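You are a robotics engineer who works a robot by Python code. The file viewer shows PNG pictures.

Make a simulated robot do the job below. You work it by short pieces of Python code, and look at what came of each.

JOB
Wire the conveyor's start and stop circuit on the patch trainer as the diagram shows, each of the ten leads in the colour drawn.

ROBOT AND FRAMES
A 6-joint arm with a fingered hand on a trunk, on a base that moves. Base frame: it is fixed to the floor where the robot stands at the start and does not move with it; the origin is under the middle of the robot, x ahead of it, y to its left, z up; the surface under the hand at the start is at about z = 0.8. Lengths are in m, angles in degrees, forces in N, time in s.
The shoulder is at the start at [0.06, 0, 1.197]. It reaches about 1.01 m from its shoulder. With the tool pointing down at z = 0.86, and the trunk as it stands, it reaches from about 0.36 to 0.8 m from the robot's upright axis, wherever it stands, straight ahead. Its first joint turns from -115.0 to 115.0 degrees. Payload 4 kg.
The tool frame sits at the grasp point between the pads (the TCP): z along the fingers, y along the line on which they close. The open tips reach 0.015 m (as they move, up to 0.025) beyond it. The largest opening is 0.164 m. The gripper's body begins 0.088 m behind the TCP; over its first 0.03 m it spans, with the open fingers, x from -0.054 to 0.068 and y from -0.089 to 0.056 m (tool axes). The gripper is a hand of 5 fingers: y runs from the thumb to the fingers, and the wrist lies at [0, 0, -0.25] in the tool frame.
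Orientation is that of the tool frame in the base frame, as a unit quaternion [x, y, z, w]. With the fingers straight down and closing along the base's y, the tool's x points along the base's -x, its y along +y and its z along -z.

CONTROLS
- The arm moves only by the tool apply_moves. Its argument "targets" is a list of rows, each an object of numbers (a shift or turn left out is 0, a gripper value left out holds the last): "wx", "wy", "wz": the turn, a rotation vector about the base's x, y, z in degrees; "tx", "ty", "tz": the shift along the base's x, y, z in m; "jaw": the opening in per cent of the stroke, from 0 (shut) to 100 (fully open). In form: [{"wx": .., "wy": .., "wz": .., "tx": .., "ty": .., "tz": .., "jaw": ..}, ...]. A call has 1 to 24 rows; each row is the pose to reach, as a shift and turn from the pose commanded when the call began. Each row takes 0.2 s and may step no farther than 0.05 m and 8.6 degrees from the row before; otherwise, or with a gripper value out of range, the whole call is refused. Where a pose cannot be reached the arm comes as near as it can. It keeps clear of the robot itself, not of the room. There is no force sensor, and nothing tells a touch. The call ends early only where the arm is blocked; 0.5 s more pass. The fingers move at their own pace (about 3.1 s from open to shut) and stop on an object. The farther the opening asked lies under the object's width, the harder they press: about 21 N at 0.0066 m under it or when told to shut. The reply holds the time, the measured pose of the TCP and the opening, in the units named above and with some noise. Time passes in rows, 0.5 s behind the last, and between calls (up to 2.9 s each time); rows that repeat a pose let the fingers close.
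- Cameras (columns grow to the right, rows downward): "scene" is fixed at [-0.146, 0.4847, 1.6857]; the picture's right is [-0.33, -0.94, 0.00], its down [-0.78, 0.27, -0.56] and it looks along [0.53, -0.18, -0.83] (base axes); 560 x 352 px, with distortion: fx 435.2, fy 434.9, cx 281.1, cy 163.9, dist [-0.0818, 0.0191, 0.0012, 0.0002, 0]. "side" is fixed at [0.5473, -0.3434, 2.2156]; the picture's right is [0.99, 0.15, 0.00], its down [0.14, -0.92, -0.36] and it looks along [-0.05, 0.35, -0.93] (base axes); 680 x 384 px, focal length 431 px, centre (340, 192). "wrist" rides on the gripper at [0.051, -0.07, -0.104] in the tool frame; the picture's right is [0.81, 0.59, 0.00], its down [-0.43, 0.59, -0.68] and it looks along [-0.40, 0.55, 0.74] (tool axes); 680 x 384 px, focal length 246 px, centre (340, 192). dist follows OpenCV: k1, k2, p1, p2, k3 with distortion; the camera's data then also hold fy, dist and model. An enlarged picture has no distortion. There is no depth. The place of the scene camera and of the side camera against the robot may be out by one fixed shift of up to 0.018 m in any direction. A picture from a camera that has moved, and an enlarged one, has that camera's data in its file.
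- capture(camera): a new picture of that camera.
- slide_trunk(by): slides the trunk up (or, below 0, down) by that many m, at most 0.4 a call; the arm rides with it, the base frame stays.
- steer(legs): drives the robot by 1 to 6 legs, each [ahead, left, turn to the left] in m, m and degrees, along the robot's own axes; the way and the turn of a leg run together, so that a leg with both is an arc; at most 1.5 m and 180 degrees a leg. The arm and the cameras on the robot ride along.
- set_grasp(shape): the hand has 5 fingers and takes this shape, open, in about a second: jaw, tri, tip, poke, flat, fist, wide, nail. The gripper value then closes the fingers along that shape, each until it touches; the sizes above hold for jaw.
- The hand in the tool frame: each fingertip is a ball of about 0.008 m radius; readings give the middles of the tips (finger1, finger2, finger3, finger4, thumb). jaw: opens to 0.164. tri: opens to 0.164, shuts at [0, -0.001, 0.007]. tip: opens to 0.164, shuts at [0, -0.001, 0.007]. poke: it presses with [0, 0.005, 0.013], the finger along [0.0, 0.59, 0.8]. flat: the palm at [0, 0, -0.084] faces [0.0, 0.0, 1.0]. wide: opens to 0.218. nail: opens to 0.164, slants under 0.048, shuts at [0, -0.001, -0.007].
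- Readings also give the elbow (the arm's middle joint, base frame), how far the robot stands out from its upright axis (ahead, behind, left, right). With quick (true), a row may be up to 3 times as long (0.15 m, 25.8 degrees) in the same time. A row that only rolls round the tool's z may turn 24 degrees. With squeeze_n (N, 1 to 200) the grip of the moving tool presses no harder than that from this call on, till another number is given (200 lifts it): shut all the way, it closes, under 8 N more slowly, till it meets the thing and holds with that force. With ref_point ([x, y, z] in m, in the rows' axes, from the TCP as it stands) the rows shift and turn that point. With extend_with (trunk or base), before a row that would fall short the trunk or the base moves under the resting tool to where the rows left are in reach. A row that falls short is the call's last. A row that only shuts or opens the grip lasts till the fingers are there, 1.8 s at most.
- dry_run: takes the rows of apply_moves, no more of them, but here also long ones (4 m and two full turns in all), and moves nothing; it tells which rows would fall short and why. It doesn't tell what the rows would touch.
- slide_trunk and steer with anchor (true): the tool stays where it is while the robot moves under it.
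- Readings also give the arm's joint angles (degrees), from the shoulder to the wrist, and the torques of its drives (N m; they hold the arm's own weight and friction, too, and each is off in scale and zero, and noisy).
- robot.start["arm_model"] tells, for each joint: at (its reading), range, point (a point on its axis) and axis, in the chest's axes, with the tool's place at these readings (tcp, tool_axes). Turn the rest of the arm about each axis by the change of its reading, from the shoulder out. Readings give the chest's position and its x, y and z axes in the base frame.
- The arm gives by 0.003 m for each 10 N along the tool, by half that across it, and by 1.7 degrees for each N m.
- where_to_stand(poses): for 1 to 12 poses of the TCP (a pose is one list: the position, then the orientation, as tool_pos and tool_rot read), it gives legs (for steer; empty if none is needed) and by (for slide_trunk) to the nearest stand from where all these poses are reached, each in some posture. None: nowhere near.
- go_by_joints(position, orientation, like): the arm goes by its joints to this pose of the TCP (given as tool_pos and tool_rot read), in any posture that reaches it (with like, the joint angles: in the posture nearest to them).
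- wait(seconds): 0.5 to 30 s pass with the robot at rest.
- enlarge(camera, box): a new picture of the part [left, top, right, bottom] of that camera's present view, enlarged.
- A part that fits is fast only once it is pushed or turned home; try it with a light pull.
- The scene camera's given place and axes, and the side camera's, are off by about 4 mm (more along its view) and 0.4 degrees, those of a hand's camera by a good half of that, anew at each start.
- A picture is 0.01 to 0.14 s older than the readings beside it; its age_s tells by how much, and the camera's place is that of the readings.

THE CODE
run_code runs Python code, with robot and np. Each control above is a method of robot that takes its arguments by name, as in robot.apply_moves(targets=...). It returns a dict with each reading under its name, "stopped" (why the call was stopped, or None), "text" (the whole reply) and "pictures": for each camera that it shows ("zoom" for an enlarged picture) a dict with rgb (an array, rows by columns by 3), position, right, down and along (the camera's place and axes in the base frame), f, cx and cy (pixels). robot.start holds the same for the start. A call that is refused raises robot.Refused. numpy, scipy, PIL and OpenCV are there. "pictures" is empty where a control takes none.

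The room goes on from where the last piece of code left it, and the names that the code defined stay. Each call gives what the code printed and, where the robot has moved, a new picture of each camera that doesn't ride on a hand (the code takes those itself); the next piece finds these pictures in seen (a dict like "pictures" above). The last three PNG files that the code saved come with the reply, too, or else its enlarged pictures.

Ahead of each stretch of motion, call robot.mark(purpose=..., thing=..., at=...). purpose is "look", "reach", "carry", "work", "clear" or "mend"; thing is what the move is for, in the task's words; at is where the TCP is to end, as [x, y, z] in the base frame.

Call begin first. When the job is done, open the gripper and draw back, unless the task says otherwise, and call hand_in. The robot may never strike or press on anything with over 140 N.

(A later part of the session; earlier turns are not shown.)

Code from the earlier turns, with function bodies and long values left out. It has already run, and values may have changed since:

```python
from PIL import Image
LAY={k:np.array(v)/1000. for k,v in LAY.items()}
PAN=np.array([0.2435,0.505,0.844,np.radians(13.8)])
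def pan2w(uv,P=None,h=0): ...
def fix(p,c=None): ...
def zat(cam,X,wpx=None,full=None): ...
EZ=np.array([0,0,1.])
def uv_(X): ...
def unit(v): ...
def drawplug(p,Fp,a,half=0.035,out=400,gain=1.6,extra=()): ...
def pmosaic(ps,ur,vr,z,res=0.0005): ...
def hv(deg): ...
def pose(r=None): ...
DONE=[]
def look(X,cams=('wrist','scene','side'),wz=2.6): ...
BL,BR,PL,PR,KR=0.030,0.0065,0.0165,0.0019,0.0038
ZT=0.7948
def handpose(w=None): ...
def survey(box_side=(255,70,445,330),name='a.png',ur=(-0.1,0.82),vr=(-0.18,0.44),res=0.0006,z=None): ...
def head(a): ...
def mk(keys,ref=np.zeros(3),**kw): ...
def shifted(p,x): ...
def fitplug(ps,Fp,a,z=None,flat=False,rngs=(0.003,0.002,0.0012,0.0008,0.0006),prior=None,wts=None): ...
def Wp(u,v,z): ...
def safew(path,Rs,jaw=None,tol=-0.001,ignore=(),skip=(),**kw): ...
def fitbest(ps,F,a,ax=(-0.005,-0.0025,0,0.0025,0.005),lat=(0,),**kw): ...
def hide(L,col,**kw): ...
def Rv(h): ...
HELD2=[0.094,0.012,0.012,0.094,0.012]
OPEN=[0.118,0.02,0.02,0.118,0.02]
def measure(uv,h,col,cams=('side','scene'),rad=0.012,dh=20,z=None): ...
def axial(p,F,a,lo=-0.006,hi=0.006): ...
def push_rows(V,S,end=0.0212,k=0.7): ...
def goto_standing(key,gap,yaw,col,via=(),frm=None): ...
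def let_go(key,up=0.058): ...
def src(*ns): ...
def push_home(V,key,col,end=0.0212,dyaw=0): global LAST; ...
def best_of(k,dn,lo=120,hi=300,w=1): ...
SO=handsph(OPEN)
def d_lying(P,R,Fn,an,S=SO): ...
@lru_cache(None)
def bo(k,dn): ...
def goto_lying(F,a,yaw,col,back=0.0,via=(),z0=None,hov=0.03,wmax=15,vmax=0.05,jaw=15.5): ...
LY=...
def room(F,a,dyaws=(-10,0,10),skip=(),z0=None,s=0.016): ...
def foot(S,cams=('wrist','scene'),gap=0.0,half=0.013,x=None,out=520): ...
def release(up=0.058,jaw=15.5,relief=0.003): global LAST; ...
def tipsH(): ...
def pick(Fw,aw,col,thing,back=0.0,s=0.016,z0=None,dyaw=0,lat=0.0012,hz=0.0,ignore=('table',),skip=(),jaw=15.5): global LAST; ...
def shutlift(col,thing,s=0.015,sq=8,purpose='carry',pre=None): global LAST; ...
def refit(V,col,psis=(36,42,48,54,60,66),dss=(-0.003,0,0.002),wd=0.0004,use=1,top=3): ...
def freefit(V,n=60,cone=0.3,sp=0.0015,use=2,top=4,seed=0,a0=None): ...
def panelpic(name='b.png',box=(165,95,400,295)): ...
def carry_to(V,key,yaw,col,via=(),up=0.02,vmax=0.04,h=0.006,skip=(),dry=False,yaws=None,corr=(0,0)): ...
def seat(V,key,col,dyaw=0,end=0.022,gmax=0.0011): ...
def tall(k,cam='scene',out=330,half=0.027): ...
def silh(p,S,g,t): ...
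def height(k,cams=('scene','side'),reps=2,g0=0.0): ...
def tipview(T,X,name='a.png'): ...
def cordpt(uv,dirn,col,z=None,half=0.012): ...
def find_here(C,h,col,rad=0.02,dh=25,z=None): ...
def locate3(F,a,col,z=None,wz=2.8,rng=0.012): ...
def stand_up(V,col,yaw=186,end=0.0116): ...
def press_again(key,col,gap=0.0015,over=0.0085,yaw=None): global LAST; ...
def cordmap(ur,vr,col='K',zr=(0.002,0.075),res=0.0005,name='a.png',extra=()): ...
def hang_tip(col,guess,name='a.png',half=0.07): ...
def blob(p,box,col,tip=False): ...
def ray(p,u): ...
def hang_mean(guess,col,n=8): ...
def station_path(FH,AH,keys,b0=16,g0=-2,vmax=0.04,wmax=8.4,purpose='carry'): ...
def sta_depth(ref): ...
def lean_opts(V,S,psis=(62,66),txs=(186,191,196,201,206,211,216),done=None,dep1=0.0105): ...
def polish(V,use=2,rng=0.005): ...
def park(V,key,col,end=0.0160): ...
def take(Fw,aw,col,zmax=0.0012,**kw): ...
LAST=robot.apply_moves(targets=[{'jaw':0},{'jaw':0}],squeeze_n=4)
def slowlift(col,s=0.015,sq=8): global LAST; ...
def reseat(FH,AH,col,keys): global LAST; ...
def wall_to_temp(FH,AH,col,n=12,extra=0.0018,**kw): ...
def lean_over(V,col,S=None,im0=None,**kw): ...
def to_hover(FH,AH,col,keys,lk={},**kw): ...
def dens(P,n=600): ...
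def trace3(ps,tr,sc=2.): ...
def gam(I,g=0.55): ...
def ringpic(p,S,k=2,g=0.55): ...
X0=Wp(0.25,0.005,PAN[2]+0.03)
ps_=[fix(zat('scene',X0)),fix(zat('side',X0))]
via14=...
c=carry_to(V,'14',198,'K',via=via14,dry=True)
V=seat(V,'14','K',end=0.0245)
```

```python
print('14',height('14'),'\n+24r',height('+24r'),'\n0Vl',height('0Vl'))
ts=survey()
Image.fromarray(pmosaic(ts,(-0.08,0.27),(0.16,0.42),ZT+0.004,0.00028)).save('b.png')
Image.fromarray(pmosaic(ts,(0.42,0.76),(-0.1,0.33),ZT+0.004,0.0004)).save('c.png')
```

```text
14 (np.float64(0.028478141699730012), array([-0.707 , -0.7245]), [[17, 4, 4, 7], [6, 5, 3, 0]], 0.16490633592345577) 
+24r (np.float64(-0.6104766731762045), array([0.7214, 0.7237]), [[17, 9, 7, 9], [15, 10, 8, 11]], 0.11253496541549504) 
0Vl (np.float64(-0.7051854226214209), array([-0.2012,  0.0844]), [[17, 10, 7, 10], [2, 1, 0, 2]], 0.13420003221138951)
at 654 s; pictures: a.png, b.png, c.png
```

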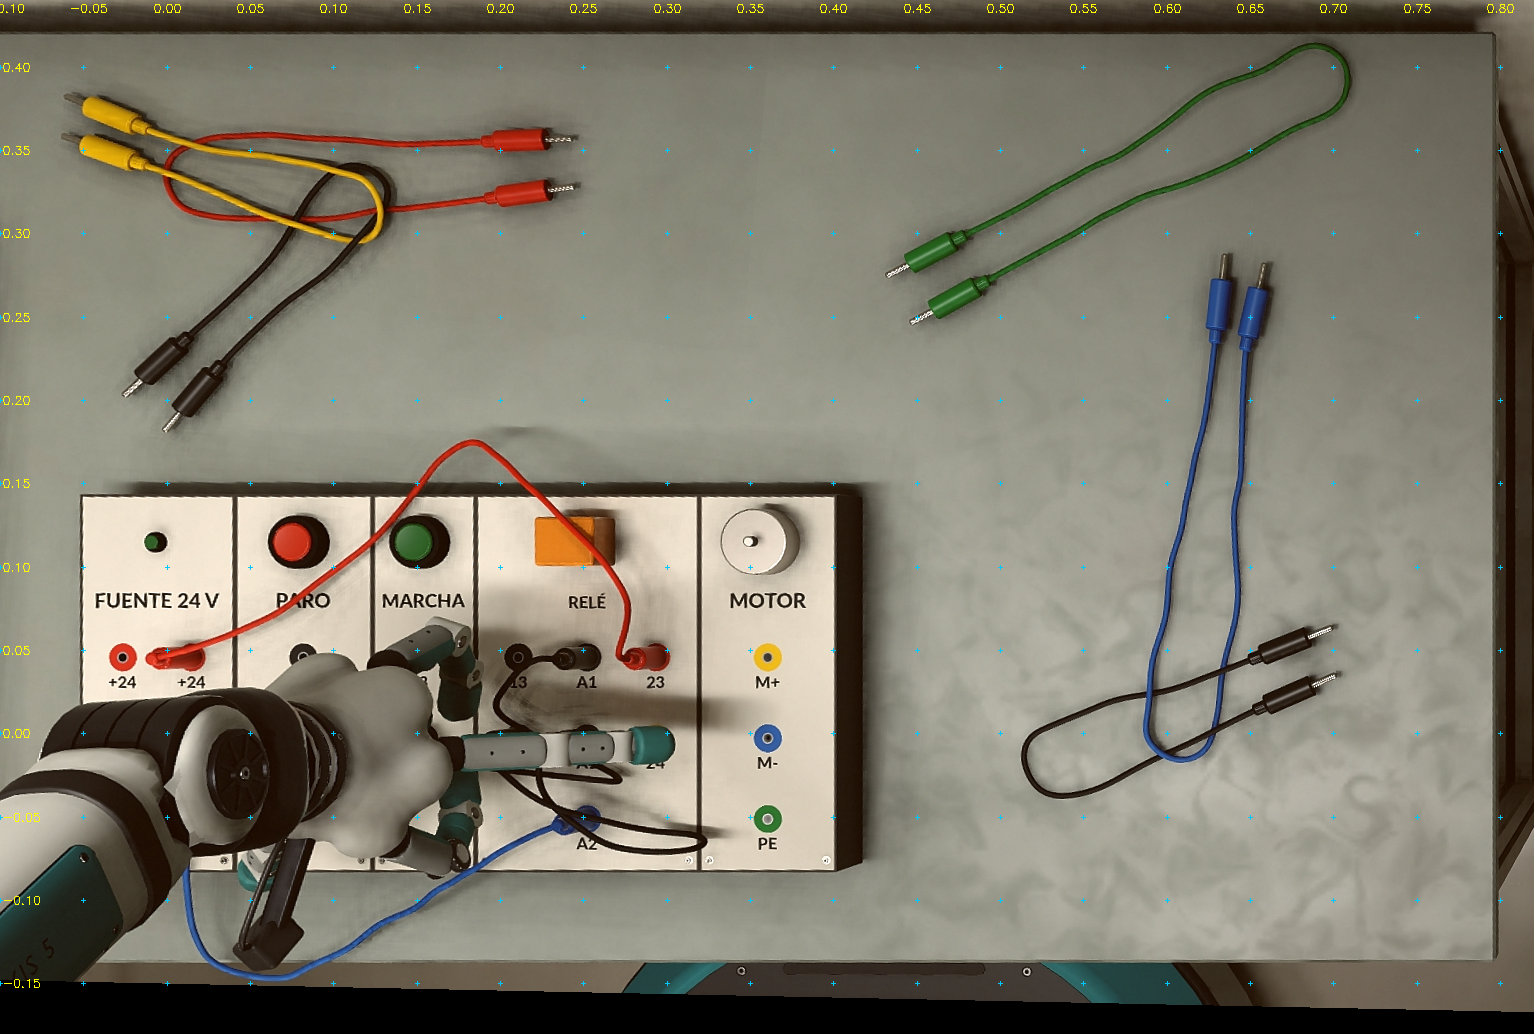

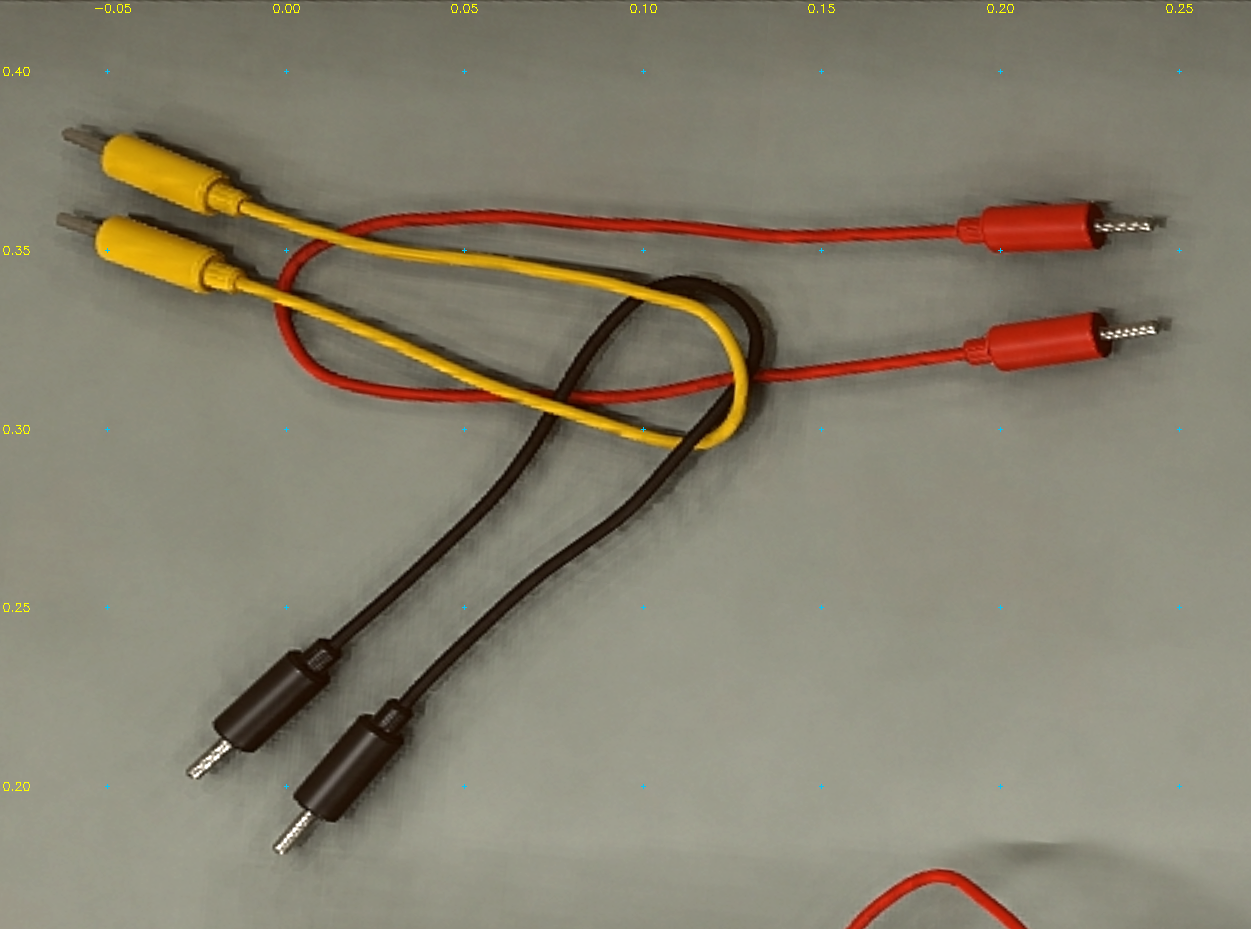

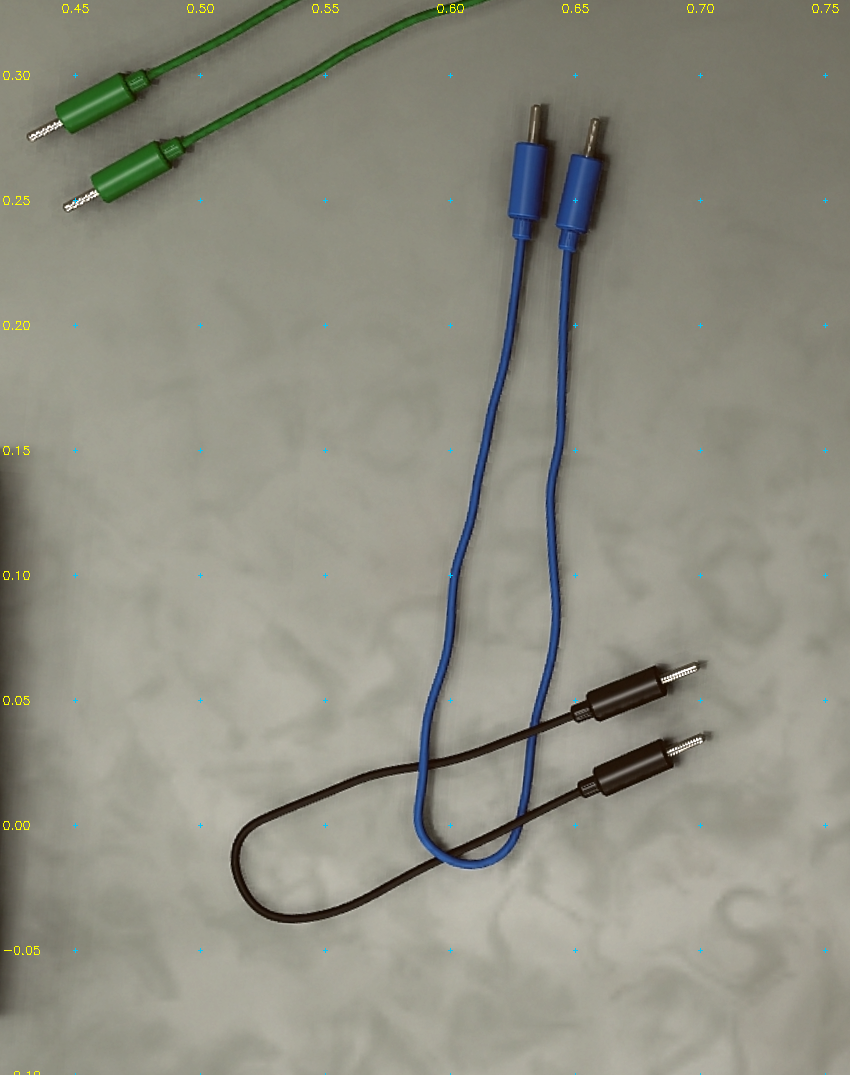

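```python
F1,a1,im1=measure((0.671,0.053),20,'K'); F,a,im=measure((0.672,0.023),22,'K'); Image.fromarray(np.vstack([im1,im])).save('a.png')
LY['Kc1']=(tuple(uv_(F1)[:2]),head(a1)); LY['Kc2']=(tuple(uv_(F)[:2]),head(a)); print({k:(np.round(v[0],3).tolist(),round(v[1])) for k,v in LY.items()})
room(F,a,(-8,0,8),skip=('Kc2',)); print('apart',np.cross(a,F1-F)[2])
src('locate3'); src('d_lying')
```

```text
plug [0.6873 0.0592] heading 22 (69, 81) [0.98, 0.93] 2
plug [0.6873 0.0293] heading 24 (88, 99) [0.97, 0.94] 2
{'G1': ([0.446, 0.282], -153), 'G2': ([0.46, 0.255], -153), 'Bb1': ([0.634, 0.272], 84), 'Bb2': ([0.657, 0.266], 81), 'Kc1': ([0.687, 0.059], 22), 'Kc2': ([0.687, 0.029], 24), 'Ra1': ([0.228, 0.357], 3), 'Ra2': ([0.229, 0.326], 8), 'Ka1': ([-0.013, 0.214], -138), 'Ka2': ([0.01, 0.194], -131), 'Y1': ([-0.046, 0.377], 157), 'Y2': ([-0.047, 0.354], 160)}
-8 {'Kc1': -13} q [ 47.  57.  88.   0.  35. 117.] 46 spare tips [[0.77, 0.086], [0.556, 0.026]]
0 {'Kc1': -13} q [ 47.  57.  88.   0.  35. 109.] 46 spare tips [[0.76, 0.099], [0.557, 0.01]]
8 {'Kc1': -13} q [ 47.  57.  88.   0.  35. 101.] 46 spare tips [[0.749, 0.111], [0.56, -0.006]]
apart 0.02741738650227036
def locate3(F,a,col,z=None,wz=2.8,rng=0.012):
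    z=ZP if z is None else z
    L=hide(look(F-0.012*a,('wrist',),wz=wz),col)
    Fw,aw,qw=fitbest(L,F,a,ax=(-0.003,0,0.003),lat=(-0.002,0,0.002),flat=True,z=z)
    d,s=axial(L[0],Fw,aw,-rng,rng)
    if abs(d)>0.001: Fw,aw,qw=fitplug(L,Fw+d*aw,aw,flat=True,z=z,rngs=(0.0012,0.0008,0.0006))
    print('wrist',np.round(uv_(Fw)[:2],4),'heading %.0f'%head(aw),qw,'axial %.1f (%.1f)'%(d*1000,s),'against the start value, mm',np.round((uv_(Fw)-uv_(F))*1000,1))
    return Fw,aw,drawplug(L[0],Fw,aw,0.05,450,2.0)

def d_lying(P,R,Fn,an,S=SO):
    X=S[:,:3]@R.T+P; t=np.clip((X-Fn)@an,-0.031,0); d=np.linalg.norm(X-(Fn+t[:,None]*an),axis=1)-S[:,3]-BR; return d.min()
at 654 s; pictures: a.png
```

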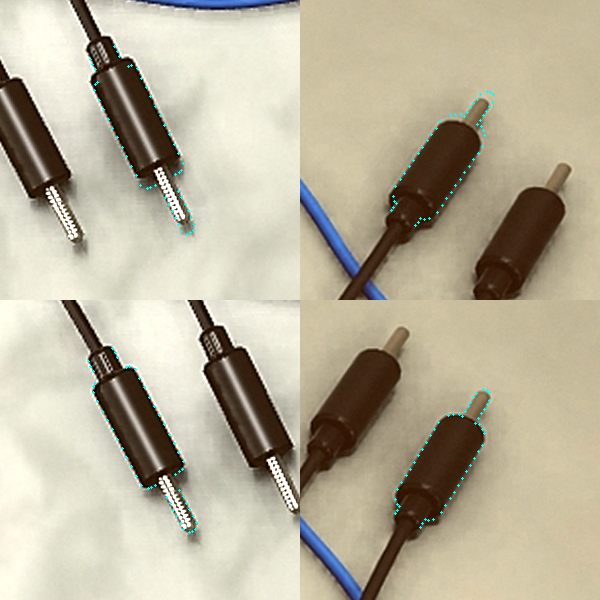

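```python
THING='black lead'
Fw,aw=goto_lying(F,a,24,'K',back=0.04,via=[(0.236,0.002,PAN[2]+0.10,197),(0.33,0.005,PAN[2]+0.125,160),(0.47,0.005,PAN[2]+0.11,100),(0.59,0.005,PAN[2]+0.06,45)])
print('14',height('14'),'\nA1l',height('A1l')); panelpic('b.png',(255,130,385,230))
```

```text
rows 16 joint margin 14 chest 0.137 step 12 min q5 29 end [ 45.  49.  98.   0.  33. 111.] {'table': 28}
t 657.8 err mm [-0.8 -2.2 -1.5] deg 0.29 width 0.0253 q [45.3, 48.5, 0.0, 98.4, -0.2, 33.3, 110.9]
wrist [0.69   0.0284] heading 23 (28, 28) axial 0.0 (2.2) against the start value, mm [ 2.7 -0.9  0. ]
14 (np.float64(-0.2252360606646444), array([-0.53  , -0.4496]), [[17, 3, 4, 7], [14, 10, 8, 8]], 0.10376338033841102) 
A1l (np.float64(-0.2163803424778454), array([-0.0142, -0.2146]), [[9, 5, 8, 8], [17, 8, 8, 6]], 0.10806481741417469)
at 658 s; pictures: scene, side, a.png, b.png
```

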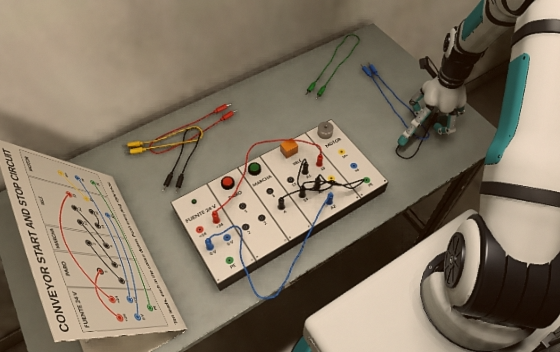

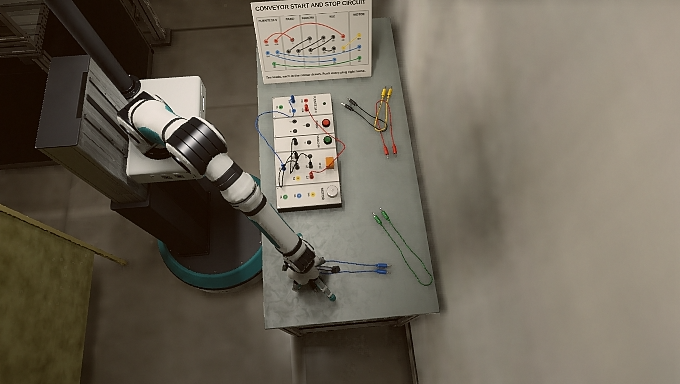

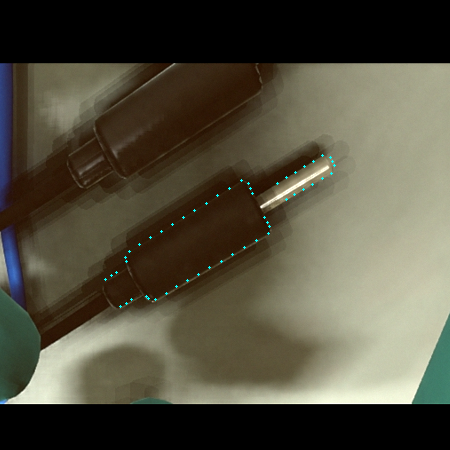

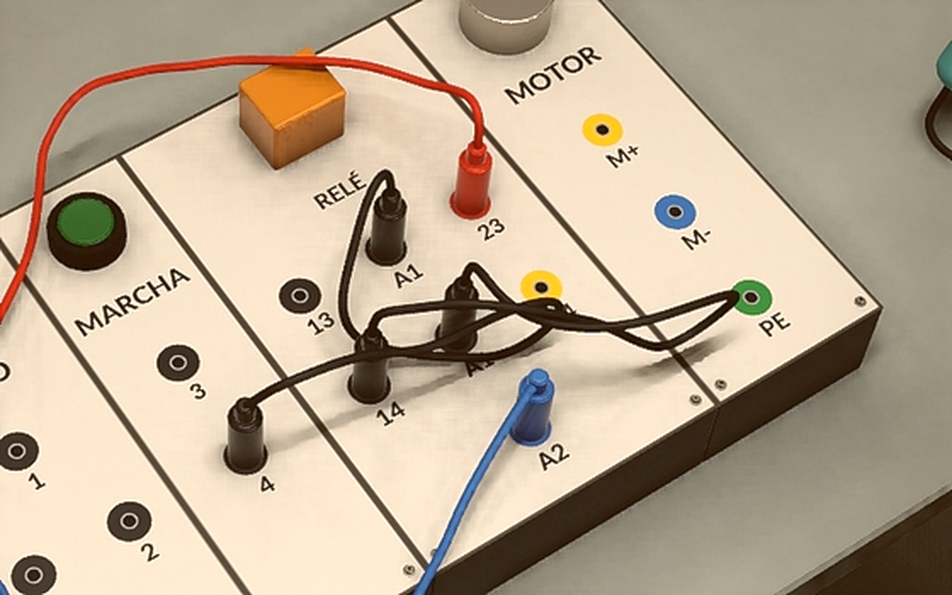

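```python
for k in DONE: h=height(k,reps=4); print(k,round(h[0],2),np.round(h[1],1),h[2])
FH,AH=take(Fw,aw,'K',back=0.03,hz=-0.002)
```

```text
23 -0.52 [0.1 0.1] [[17, 10, 8, 8], [17, 10, 8, 8]]
4 -0.4 [0.  0.2] [[17, 10, 8, 9], [17, 10, 6, 10]]
A1u -0.35 [ 0.4 -0.1] [[17, 10, 8, 8], [17, 9, 8, 8]]
A2 -0.59 [ 0.1 -0.1] [[15, 10, 8, 11], [15, 7, 8, 7]]
0Vl -0.63 [-0.2 -0. ] [[17, 10, 6, 10], [17, 8, 8, 11]]
+24r -0.58 [0.8 0.7] [[17, 9, 7, 9], [15, 10, 8, 11]]
A1l -0.2 [-0.  -0.2] [[9, 6, 8, 8], [17, 8, 8, 6]]
14 -0.22 [-0.5 -0.5] [[17, 3, 4, 7], [14, 10, 8, 8]]
rows 8 joint margin 46 chest 0.212 step 2 min q5 32 end [ 47.  57.  88.   0.  35. 110.] {'table': -6}
t 659.9 err mm [-0.5  1.   3. ] deg 0.24 width 0.0255 q [46.7, 56.5, 0.0, 88.1, 0.0, 35.1, 110.1]
hand over surface 1.0 [ 1.1 -0.   3. ] torques [-23.94, -0.91, -4.1] [-22.49, -0.76, -3.87]
plug in hand before shutting [11.8 -2.8 -5.5] heading 29 (15, 17)
look first [-4.1 -1.2 -5.6]
at 661 s; pictures: scene, side, a.png
```

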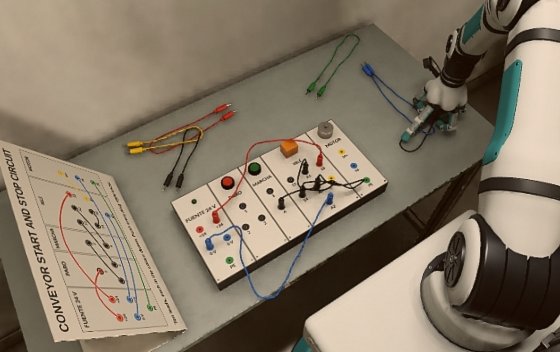

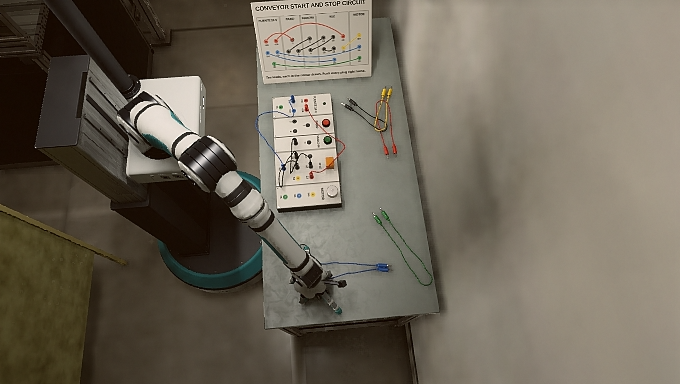

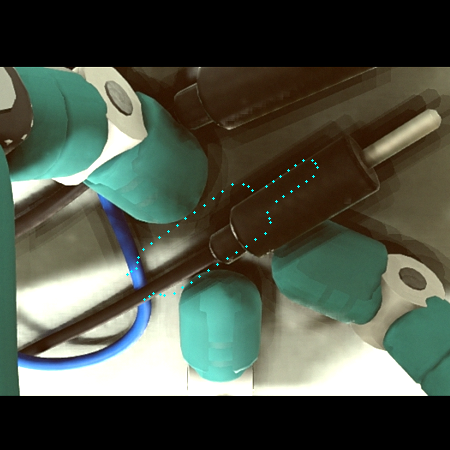

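```python
ph,R=handpose()
Fn,an,im=locate3(Fw+0.025*aw,aw,'K',ZT+BR,rng=0.008); print(np.round(R.T@(Fn-ph)*1000,1), np.round(R.T@an,2))
Image.fromarray(im).save('a.png')
Image.fromarray(gam(robot.capture(camera='wrist')['pictures']['wrist']['rgb'],0.7)).resize((1360,768),Image.LANCZOS).save('b.png')
p=zat('scene',ph); Image.fromarray(gam(p['rgb'],0.7)).resize((1120,700),Image.LANCZOS).save('c.png')
print(np.round(SO[np.argsort(-SO[:,2]-SO[:,3])[:10]]*1000,1))
```

```text
wrist [0.71   0.0358] heading 26 (32, 34) axial -0.0 (4.6) against the start value, mm [-3.  -2.4  0. ]
[36.7  0.7 -5.4] [ 1.   -0.06  0.  ]
[[  14.1   19.4   -5.8   10.2]
 [ -14.1   19.4   -5.8   10.2]
 [  -0.   -24.    -5.8   10.2]
 [ -18.7   25.7   -9.2   10. ]
 [  -0.   -31.7   -9.2   10. ]
 [  18.7   25.7   -9.2   10. ]
 [ 111.7  -36.3  -12.    10.2]
 [-111.7  -36.3  -12.    10.2]
 [ -23.2   32.   -12.6    9. ]
 [  -0.   -39.5  -12.6    9. ]]
at 661 s; pictures: a.png, b.png, c.png
```

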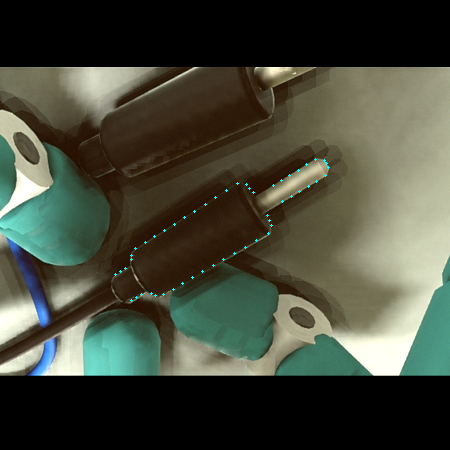

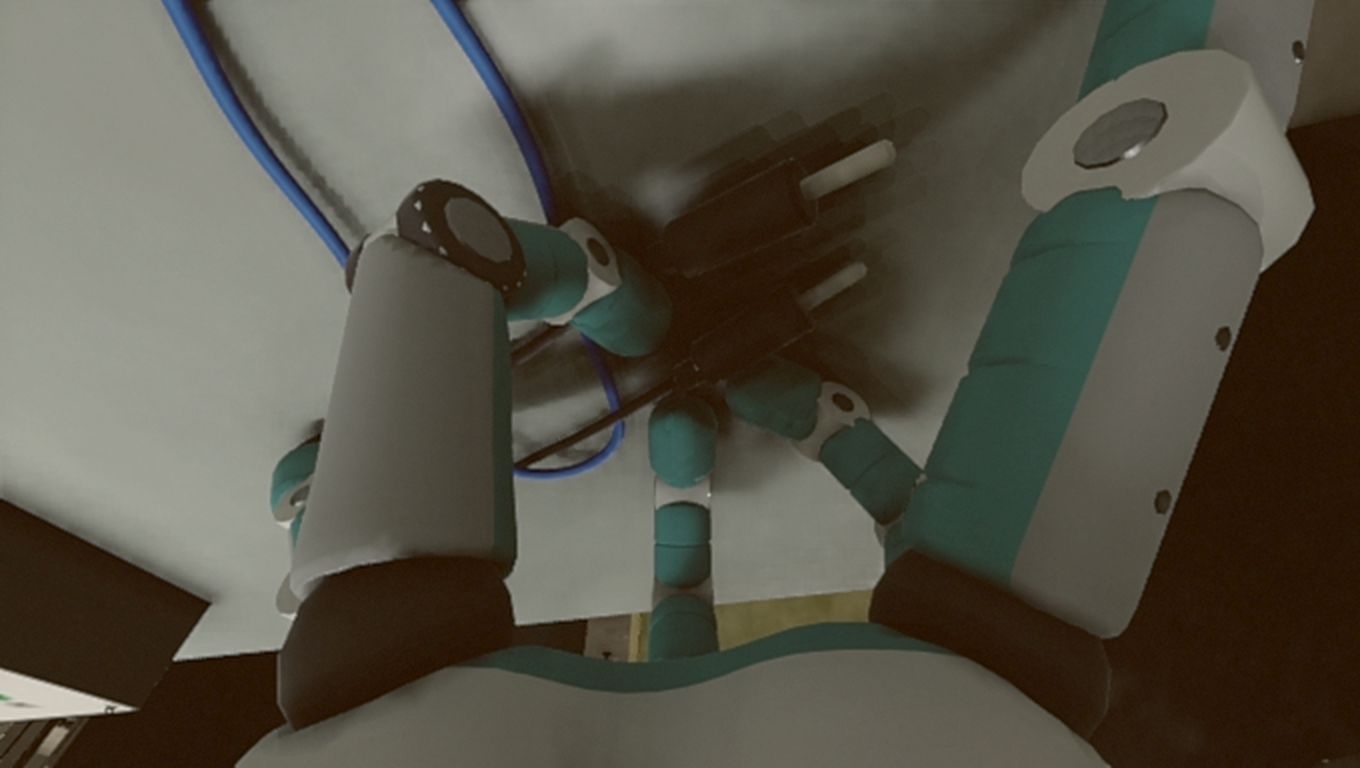

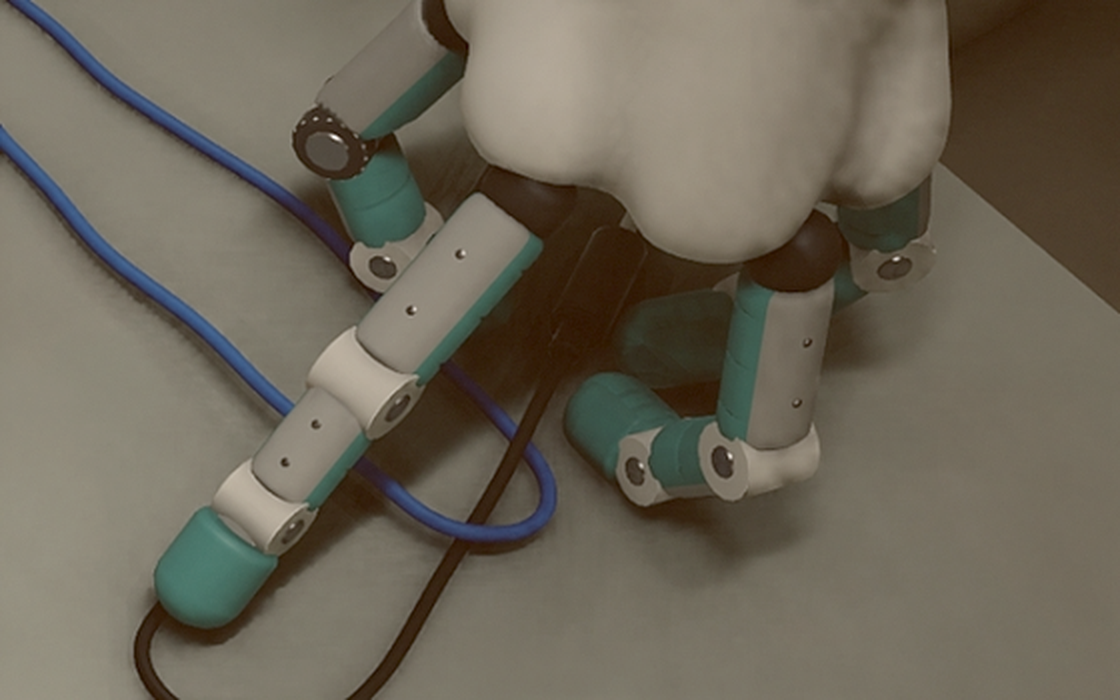

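```python
Fk,ak,im=locate3(Fn+0.012*an-0.027*R[:,1],an,'K',ZT+BR,rng=0.012); print(np.round(R.T@(Fk-ph)*1000,1), np.round(R.T@ak,2))
Image.fromarray(im).save('a.png')
pw=fix(robot.capture(camera='wrist')['pictures']['wrist'])
Image.fromarray(gam(pmosaic([pw],(0.56,0.76),(-0.04,0.12),ZT+0.003,0.0002),0.7)).save('b.png')
print({k:np.round(R.T@(np.array(LAST[k])-pose()[0])*1000,1) for k in ('thumb','finger2','finger3','finger4') if k in LAST}, list(LAST.keys()))
```

```text
wrist [0.7118 0.0664] heading 21 (18, 28) axial 2.8 (3.6) against the start value, mm [ 1.6  0.5 -0.1]
[ 50.3 -26.8  -5.3] [1.   0.04 0.  ]
{} ['stopped', 'text', 'clock', 'tool_pos', 'tool_rot', 'gripper_width', 'shape', 'fingertips', 'joint angles', 'joint torques', 'elbow', "joints allow a turn about the tool's z of", 'trunk travel left (down, up)', 'robot x, y, heading', 'stands out', 'chest position', 'chest axes', 'pictures']
at 661 s; pictures: a.png, b.png
```

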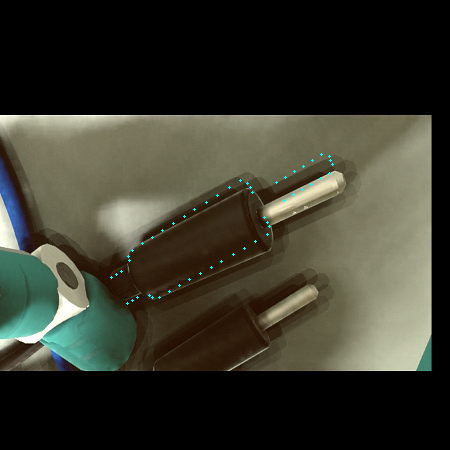

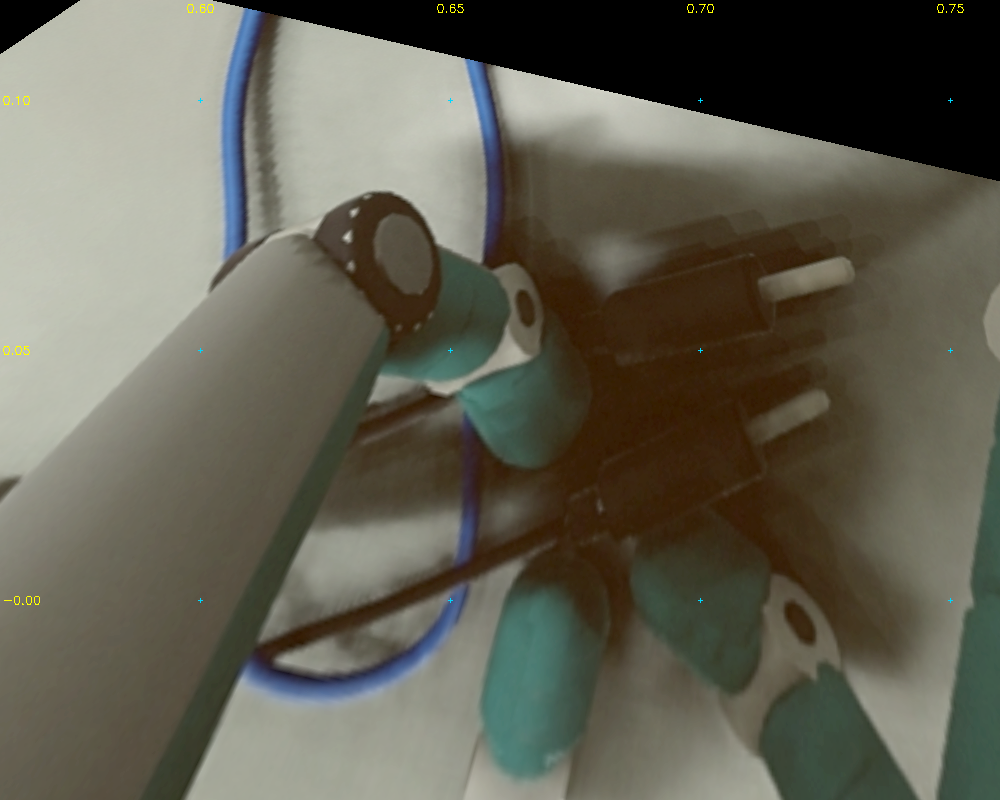

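```python
def slide_on(Fw,aw,col,lat=0.004,s=0.016,dyaw=0,up=0.0045,hz=-0.0005,dz0=0.0,z0=None):
    """from tips on the table: ease up, slide along the plug and set down; dz0: commanded height now less the measured one"""
    z0=ZT if z0 is None else z0; ph,R=handpose(); Rp=Rv(head(aw)+dyaw); P0=Fw-s*aw+lat*Rp[:,1]; P0[2]=z0+hz; A=ph.copy(); A[2]=z0+up; B=P0.copy(); B[2]=z0+up
    robot.mark(purpose='mend',thing=THING+': the plug slid ahead, follow it',at=list(map(float,P0))); k=-dz0*EZ
    keys=[(A+0.002*Rp[:,1]*np.sign((P0-ph)@Rp[:,1])+k,R),(B-0.003*unit(B-A)+k,Rp),(P0+k,Rp)]
    safew(mk(keys,vmax=0.008,wmax=4,vend=0.35,vstart=0.6),OPEN,jaw=15.5,tol=-0.003,ignore=('table',))
    ph,R=handpose(); print('hand over surface %.1f'%((ph[2]-z0)*1000),LAST['joint torques'][1:4])
    F2,a2,im=locate3(Fw,aw,col,z0+BR,rng=0.022); Image.fromarray(im).save('a.png'); print('in hand',np.round(R.T@(F2-ph)*1000,1),np.round(R.T@a2,2)); return F2,a2
Fn,an=slide_on(Fn,an,'K',lat=0.0045,s=0.017,dyaw=3,dz0=-0.002)
Image.fromarray(gam(robot.capture(camera='wrist')['pictures']['wrist']['rgb'],0.6)).resize((1360,768),Image.LANCZOS).save('b.png')
```

```text
rows 6 joint margin 44 chest 0.224 step 3 min q5 35 end [ 48.  59.  84.   0.  37. 103.] {'table': -3}
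t 662.2 err mm [ 0.1 -0.5 -1.5] deg 0.25 width 0.0256 q [48.0, 58.4, 0.0, 83.9, 0.2, 37.6, 102.6]
hand over surface 0.6 [-23.74, -1.08, -4.51]
wrist [0.7177 0.0373] heading 23 (26, 28) axial 5.4 (3.7) against the start value, mm [ 7.6  1.6 -0. ]
in hand [25.  -1.  -5.8] [0.99 0.1  0.  ]
at 662 s; pictures: scene, side, a.png, b.png
```

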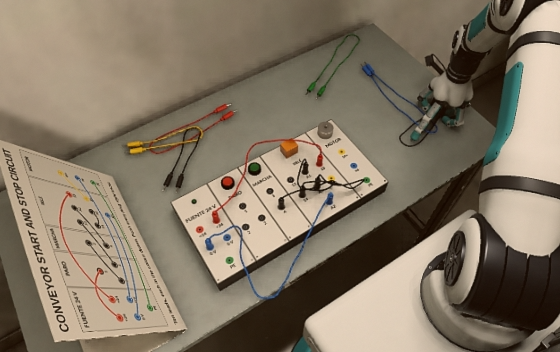

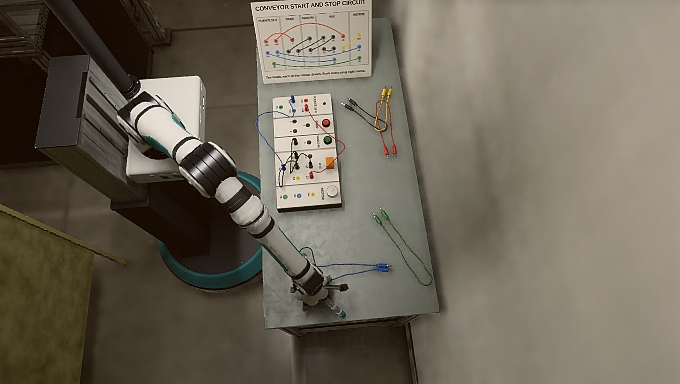

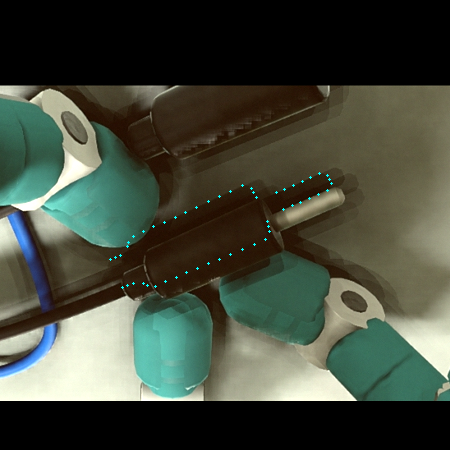

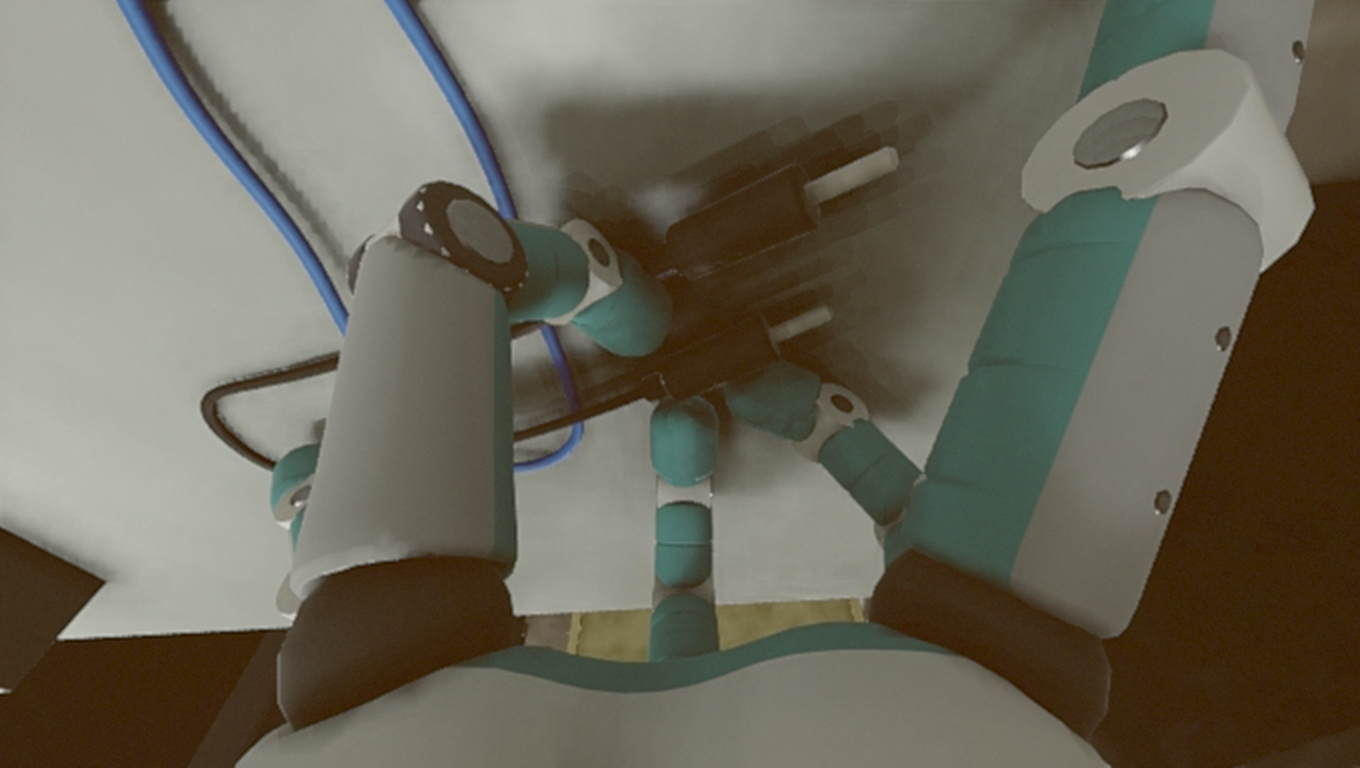

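```python
ph,R=handpose()
def fit_hand(fh,hd,col='K',wz=2.4,z=None):
    ph,R=handpose(); z=ZT+BR if z is None else z; F0=ph+R@np.array([fh[0],fh[1],0])/1000; F0[2]=z; a0=hv(head(R[:,0])+hd)
    L=hide(look(F0-0.012*a0,('wrist',),wz=wz),col); F2,a2,q=fitplug(L,F0,a0,flat=True,z=z,rngs=(0.0015,0.001,0.0006)); d,s=axial(L[0],F2,a2,-0.005,0.005); F2=F2+d*a2
    print(np.round(R.T@(F2-ph)*1000,1),'heading %.0f'%head(a2),q,round(d*1000,1),round(s,1)); return F2,a2,gam(drawplug(L[0],F2,a2,0.04,500,1.6),0.7)
Fn,an,i1=fit_hand((26,3.5),-7); Fk,ak,i2=fit_hand((50,-26),-5); Image.fromarray(np.hstack([i1,i2])).save('a.png')
print({k:np.round(R.T@(np.array(v)-pose()[0])*1000,1) for k,v in LAST['fingertips'].items()})
p=zat('scene',ph); Image.fromarray(gam(p['rgb'],0.55)).resize((1120,700),Image.LANCZOS).save('c.png')
```

```text
[25.9  3.9 -5.8] heading 23 (27, 28) -0.0 3.9
[ 49.8 -26.6  -5.8] heading 26 (18, 27) -0.4 3.3
Traceback (most recent call last):
  File "code319", line 7, in <module>
    print({k:np.round(R.T@(np.array(v)-pose()[0])*1000,1) for k,v in LAST['fingertips'].items()})
                                                                     ^^^^^^^^^^^^^^^^^^^^^^^^
AttributeError: 'list' object has no attribute 'items'
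at 662 s; pictures: a.png
```

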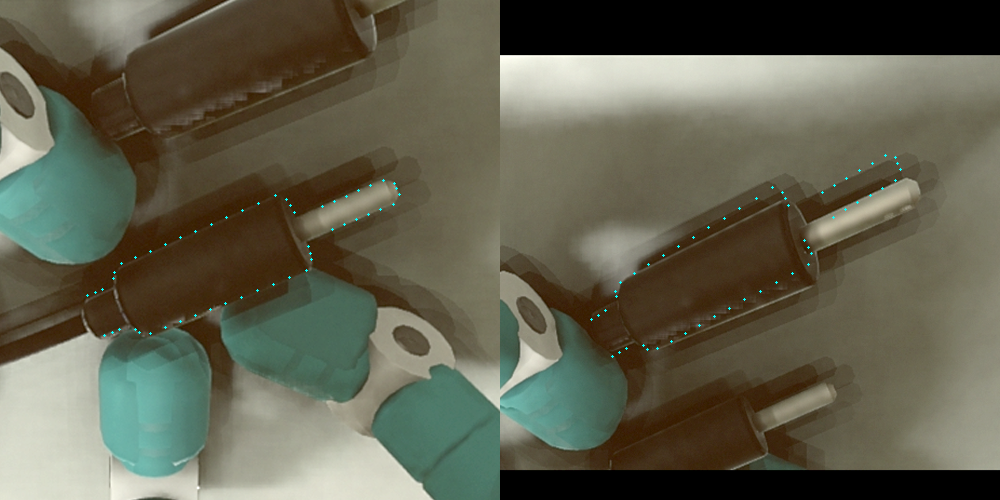

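```python
ph,R=handpose(); Th=ph+R@np.array([0,-0.024,0]); R1=Rv(head(R[:,0])+6); Th1=Th+0.009*an+0.002*R[:,1]; P1=Th1-R1@np.array([0,-0.024,0]); P1[2]=ph[2]
robot.mark(purpose='mend',thing=THING+': the plug slid ahead, follow it',at=list(map(float,P1)))
Rm=Rv(head(R[:,0])+3)
safew(mk([(0.5*(ph+P1)+0.002*EZ,Rm),(P1+0.0012*EZ,R1),(P1-0.0005*EZ,R1)],vmax=0.005,wmax=3,vend=0.5,vstart=0.7),OPEN,jaw=15.5,tol=-0.003,ignore=('table',))
ph,R=handpose(); print('hand over surface %.1f'%((ph[2]-ZT)*1000),LAST['joint torques'][1:4])
F0=R.T@(Fn-ph); L=hide(look(Fn-0.008*an,('wrist',),wz=2.8),'K',ph=ph,R=R); Fn,an,q=fitbest(L,Fn+0.004*an,an,ax=(-0.004,0,0.004),lat=(-0.002,0,0.002,0.004),flat=True,z=ZT+BR)
print(np.round(F0*1000,1),np.round(R.T@(Fn-ph)*1000,1),np.round(R.T@an,2),q); Image.fromarray(gam(drawplug(L[0],Fn,an,0.05,600,1.6),0.7)).save('a.png')
```

```text
rows 4 joint margin 42 chest 0.233 step 3 min q5 38 end [48. 60. 81.  0. 39. 96.] {'table': -4}
t 663.2 err mm [-1.1  1.6  1.1] deg 0.36 width 0.0253 q [48.3, 59.7, 0.0, 81.1, -0.3, 39.2, 96.4]
hand over surface 0.6 [-22.63, -0.84, -4.76]
[15.9  2.2 -5.9] [17.2  3.1 -5.9] [ 0.98  0.18 -0.  ] (31, 35)
at 663 s; pictures: scene, side, a.png
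```

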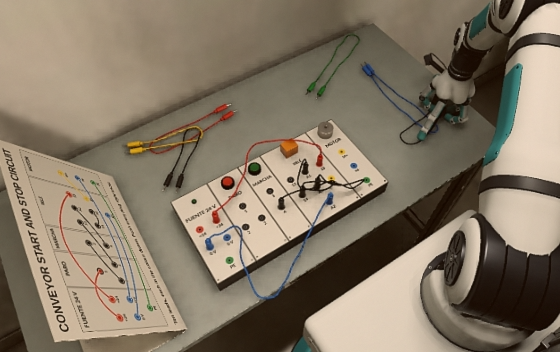

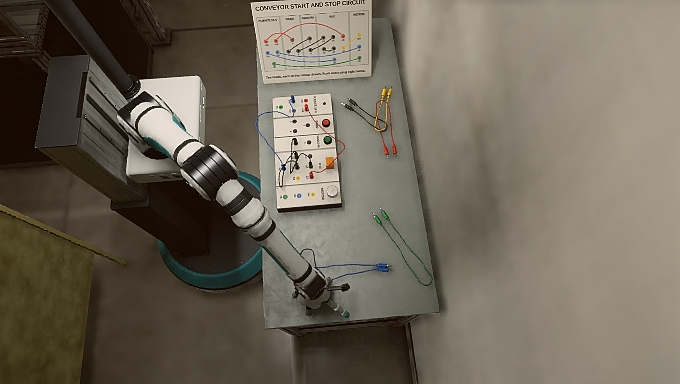

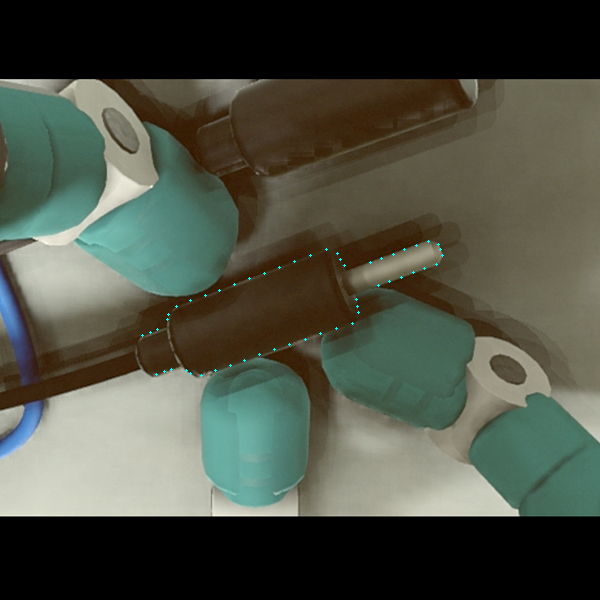

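```python
FH,AH,im=shutlift('K',THING,0.017); Image.fromarray(gam(im,0.8)).save('a.png')
Image.fromarray(gam(robot.capture(camera='wrist')['pictures']['wrist']['rgb'],0.7)).resize((1020,576),Image.LANCZOS).save('b.png')
```

```text
shut 0.0147 664.0
lifted tips R [101.9  13.2  12.5  99.2  12.9] z [ 2.1 -8.4 -7.5  1.8 -8.2] az [ -18.   57.  122. -162.  -88.] tq [0.35, -26.25, -0.66, -5.69, 0.03, -0.03, 0.08]
0.0116
front [16.7 -1.  -7.9] axis [ 0.997 -0.003 -0.075] psi -4 (31, 37) ['T s=16.2 d=12.0', 'f2 s=9.5 d=12.2', 'f3 s=23.4 d=11.6'] off chord 1.5 | tip [0.7332 0.0475] -11.6 over panel tilt 94.2
at 666 s; pictures: scene, side, a.png, b.png
```

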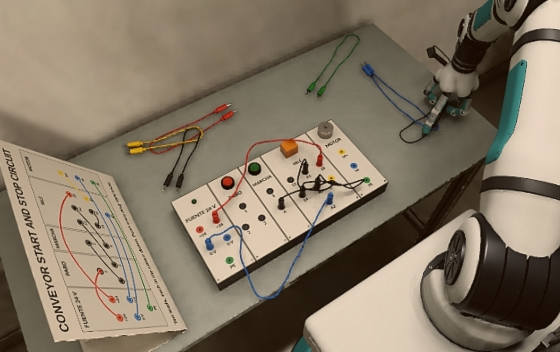

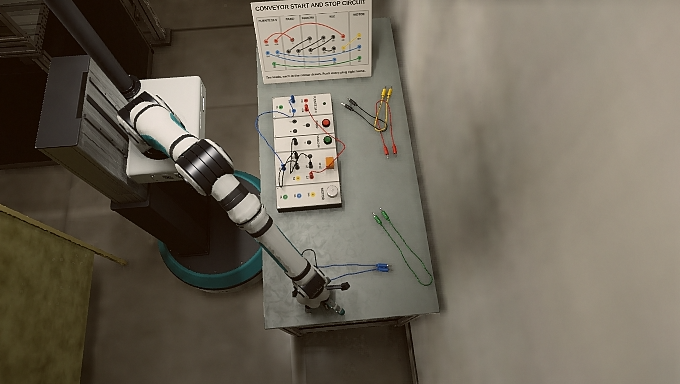

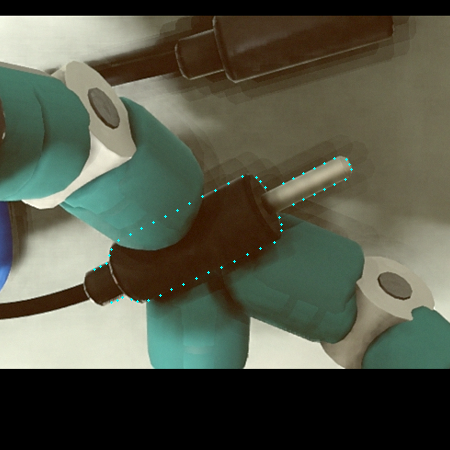

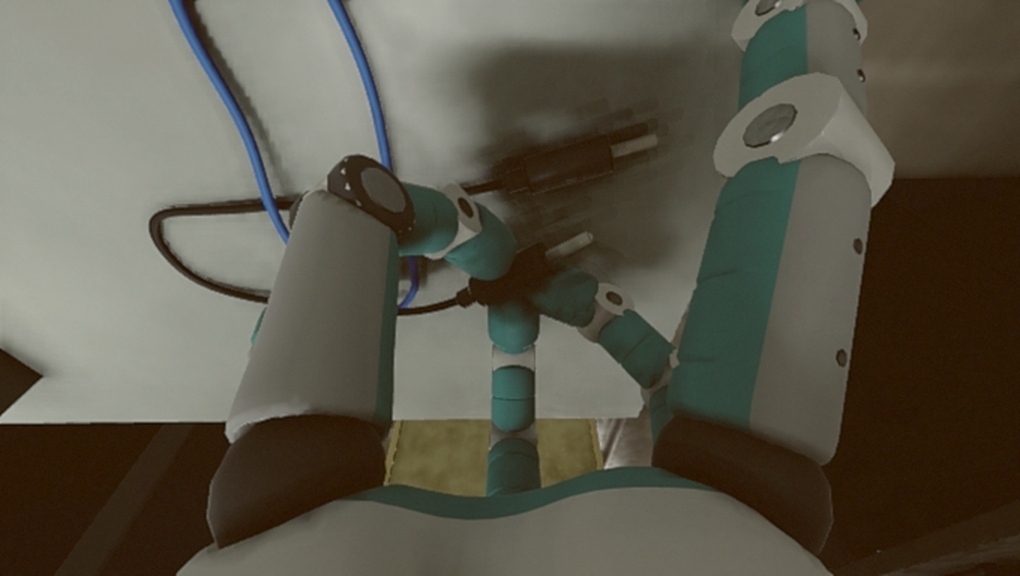

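```python
robot.mark(purpose='carry',thing=THING,at=list(map(float,Wp(0.45,-0.0675,PAN[2]+0.004))))
ks=[(0.70,0.035,ZT+0.095,48),(0.668,0.012,ZT+0.17,88),(0.615,-0.015,ZT+0.215,130)]
safew(mk([(Wp(u,v,z),Rv(h)) for u,v,z,h in ks],vmax=0.03,wmax=8.4,vend=0.5,vstart=0.5),HELD2,jaw=0,squeeze_n=8)
panelpic('a.png',(340,50,480,180))
p=zat('side',Wp(0.63,0.06,ZT),wpx=170); Image.fromarray(gam(p['rgb'],0.8)).resize((1020,576),Image.LANCZOS).save('b.png')
Image.fromarray(gam(robot.capture(camera='wrist')['pictures']['wrist']['rgb'],0.7)).resize((1020,576),Image.LANCZOS).save('c.png')
```

```text
rows 14 joint margin 32 chest 0.212 step 8 min q5 41 end [ 45.  25. 107.   0.  49.   5.] {'table': 26}
t 669.1 err mm [-1.4 -0.8  0. ] deg 0.35 width 0.0116 q [45.2, 24.2, 0.0, 106.6, -0.2, 49.1, 4.9]
at 669 s; pictures: scene, side, a.png, b.png, c.png
```

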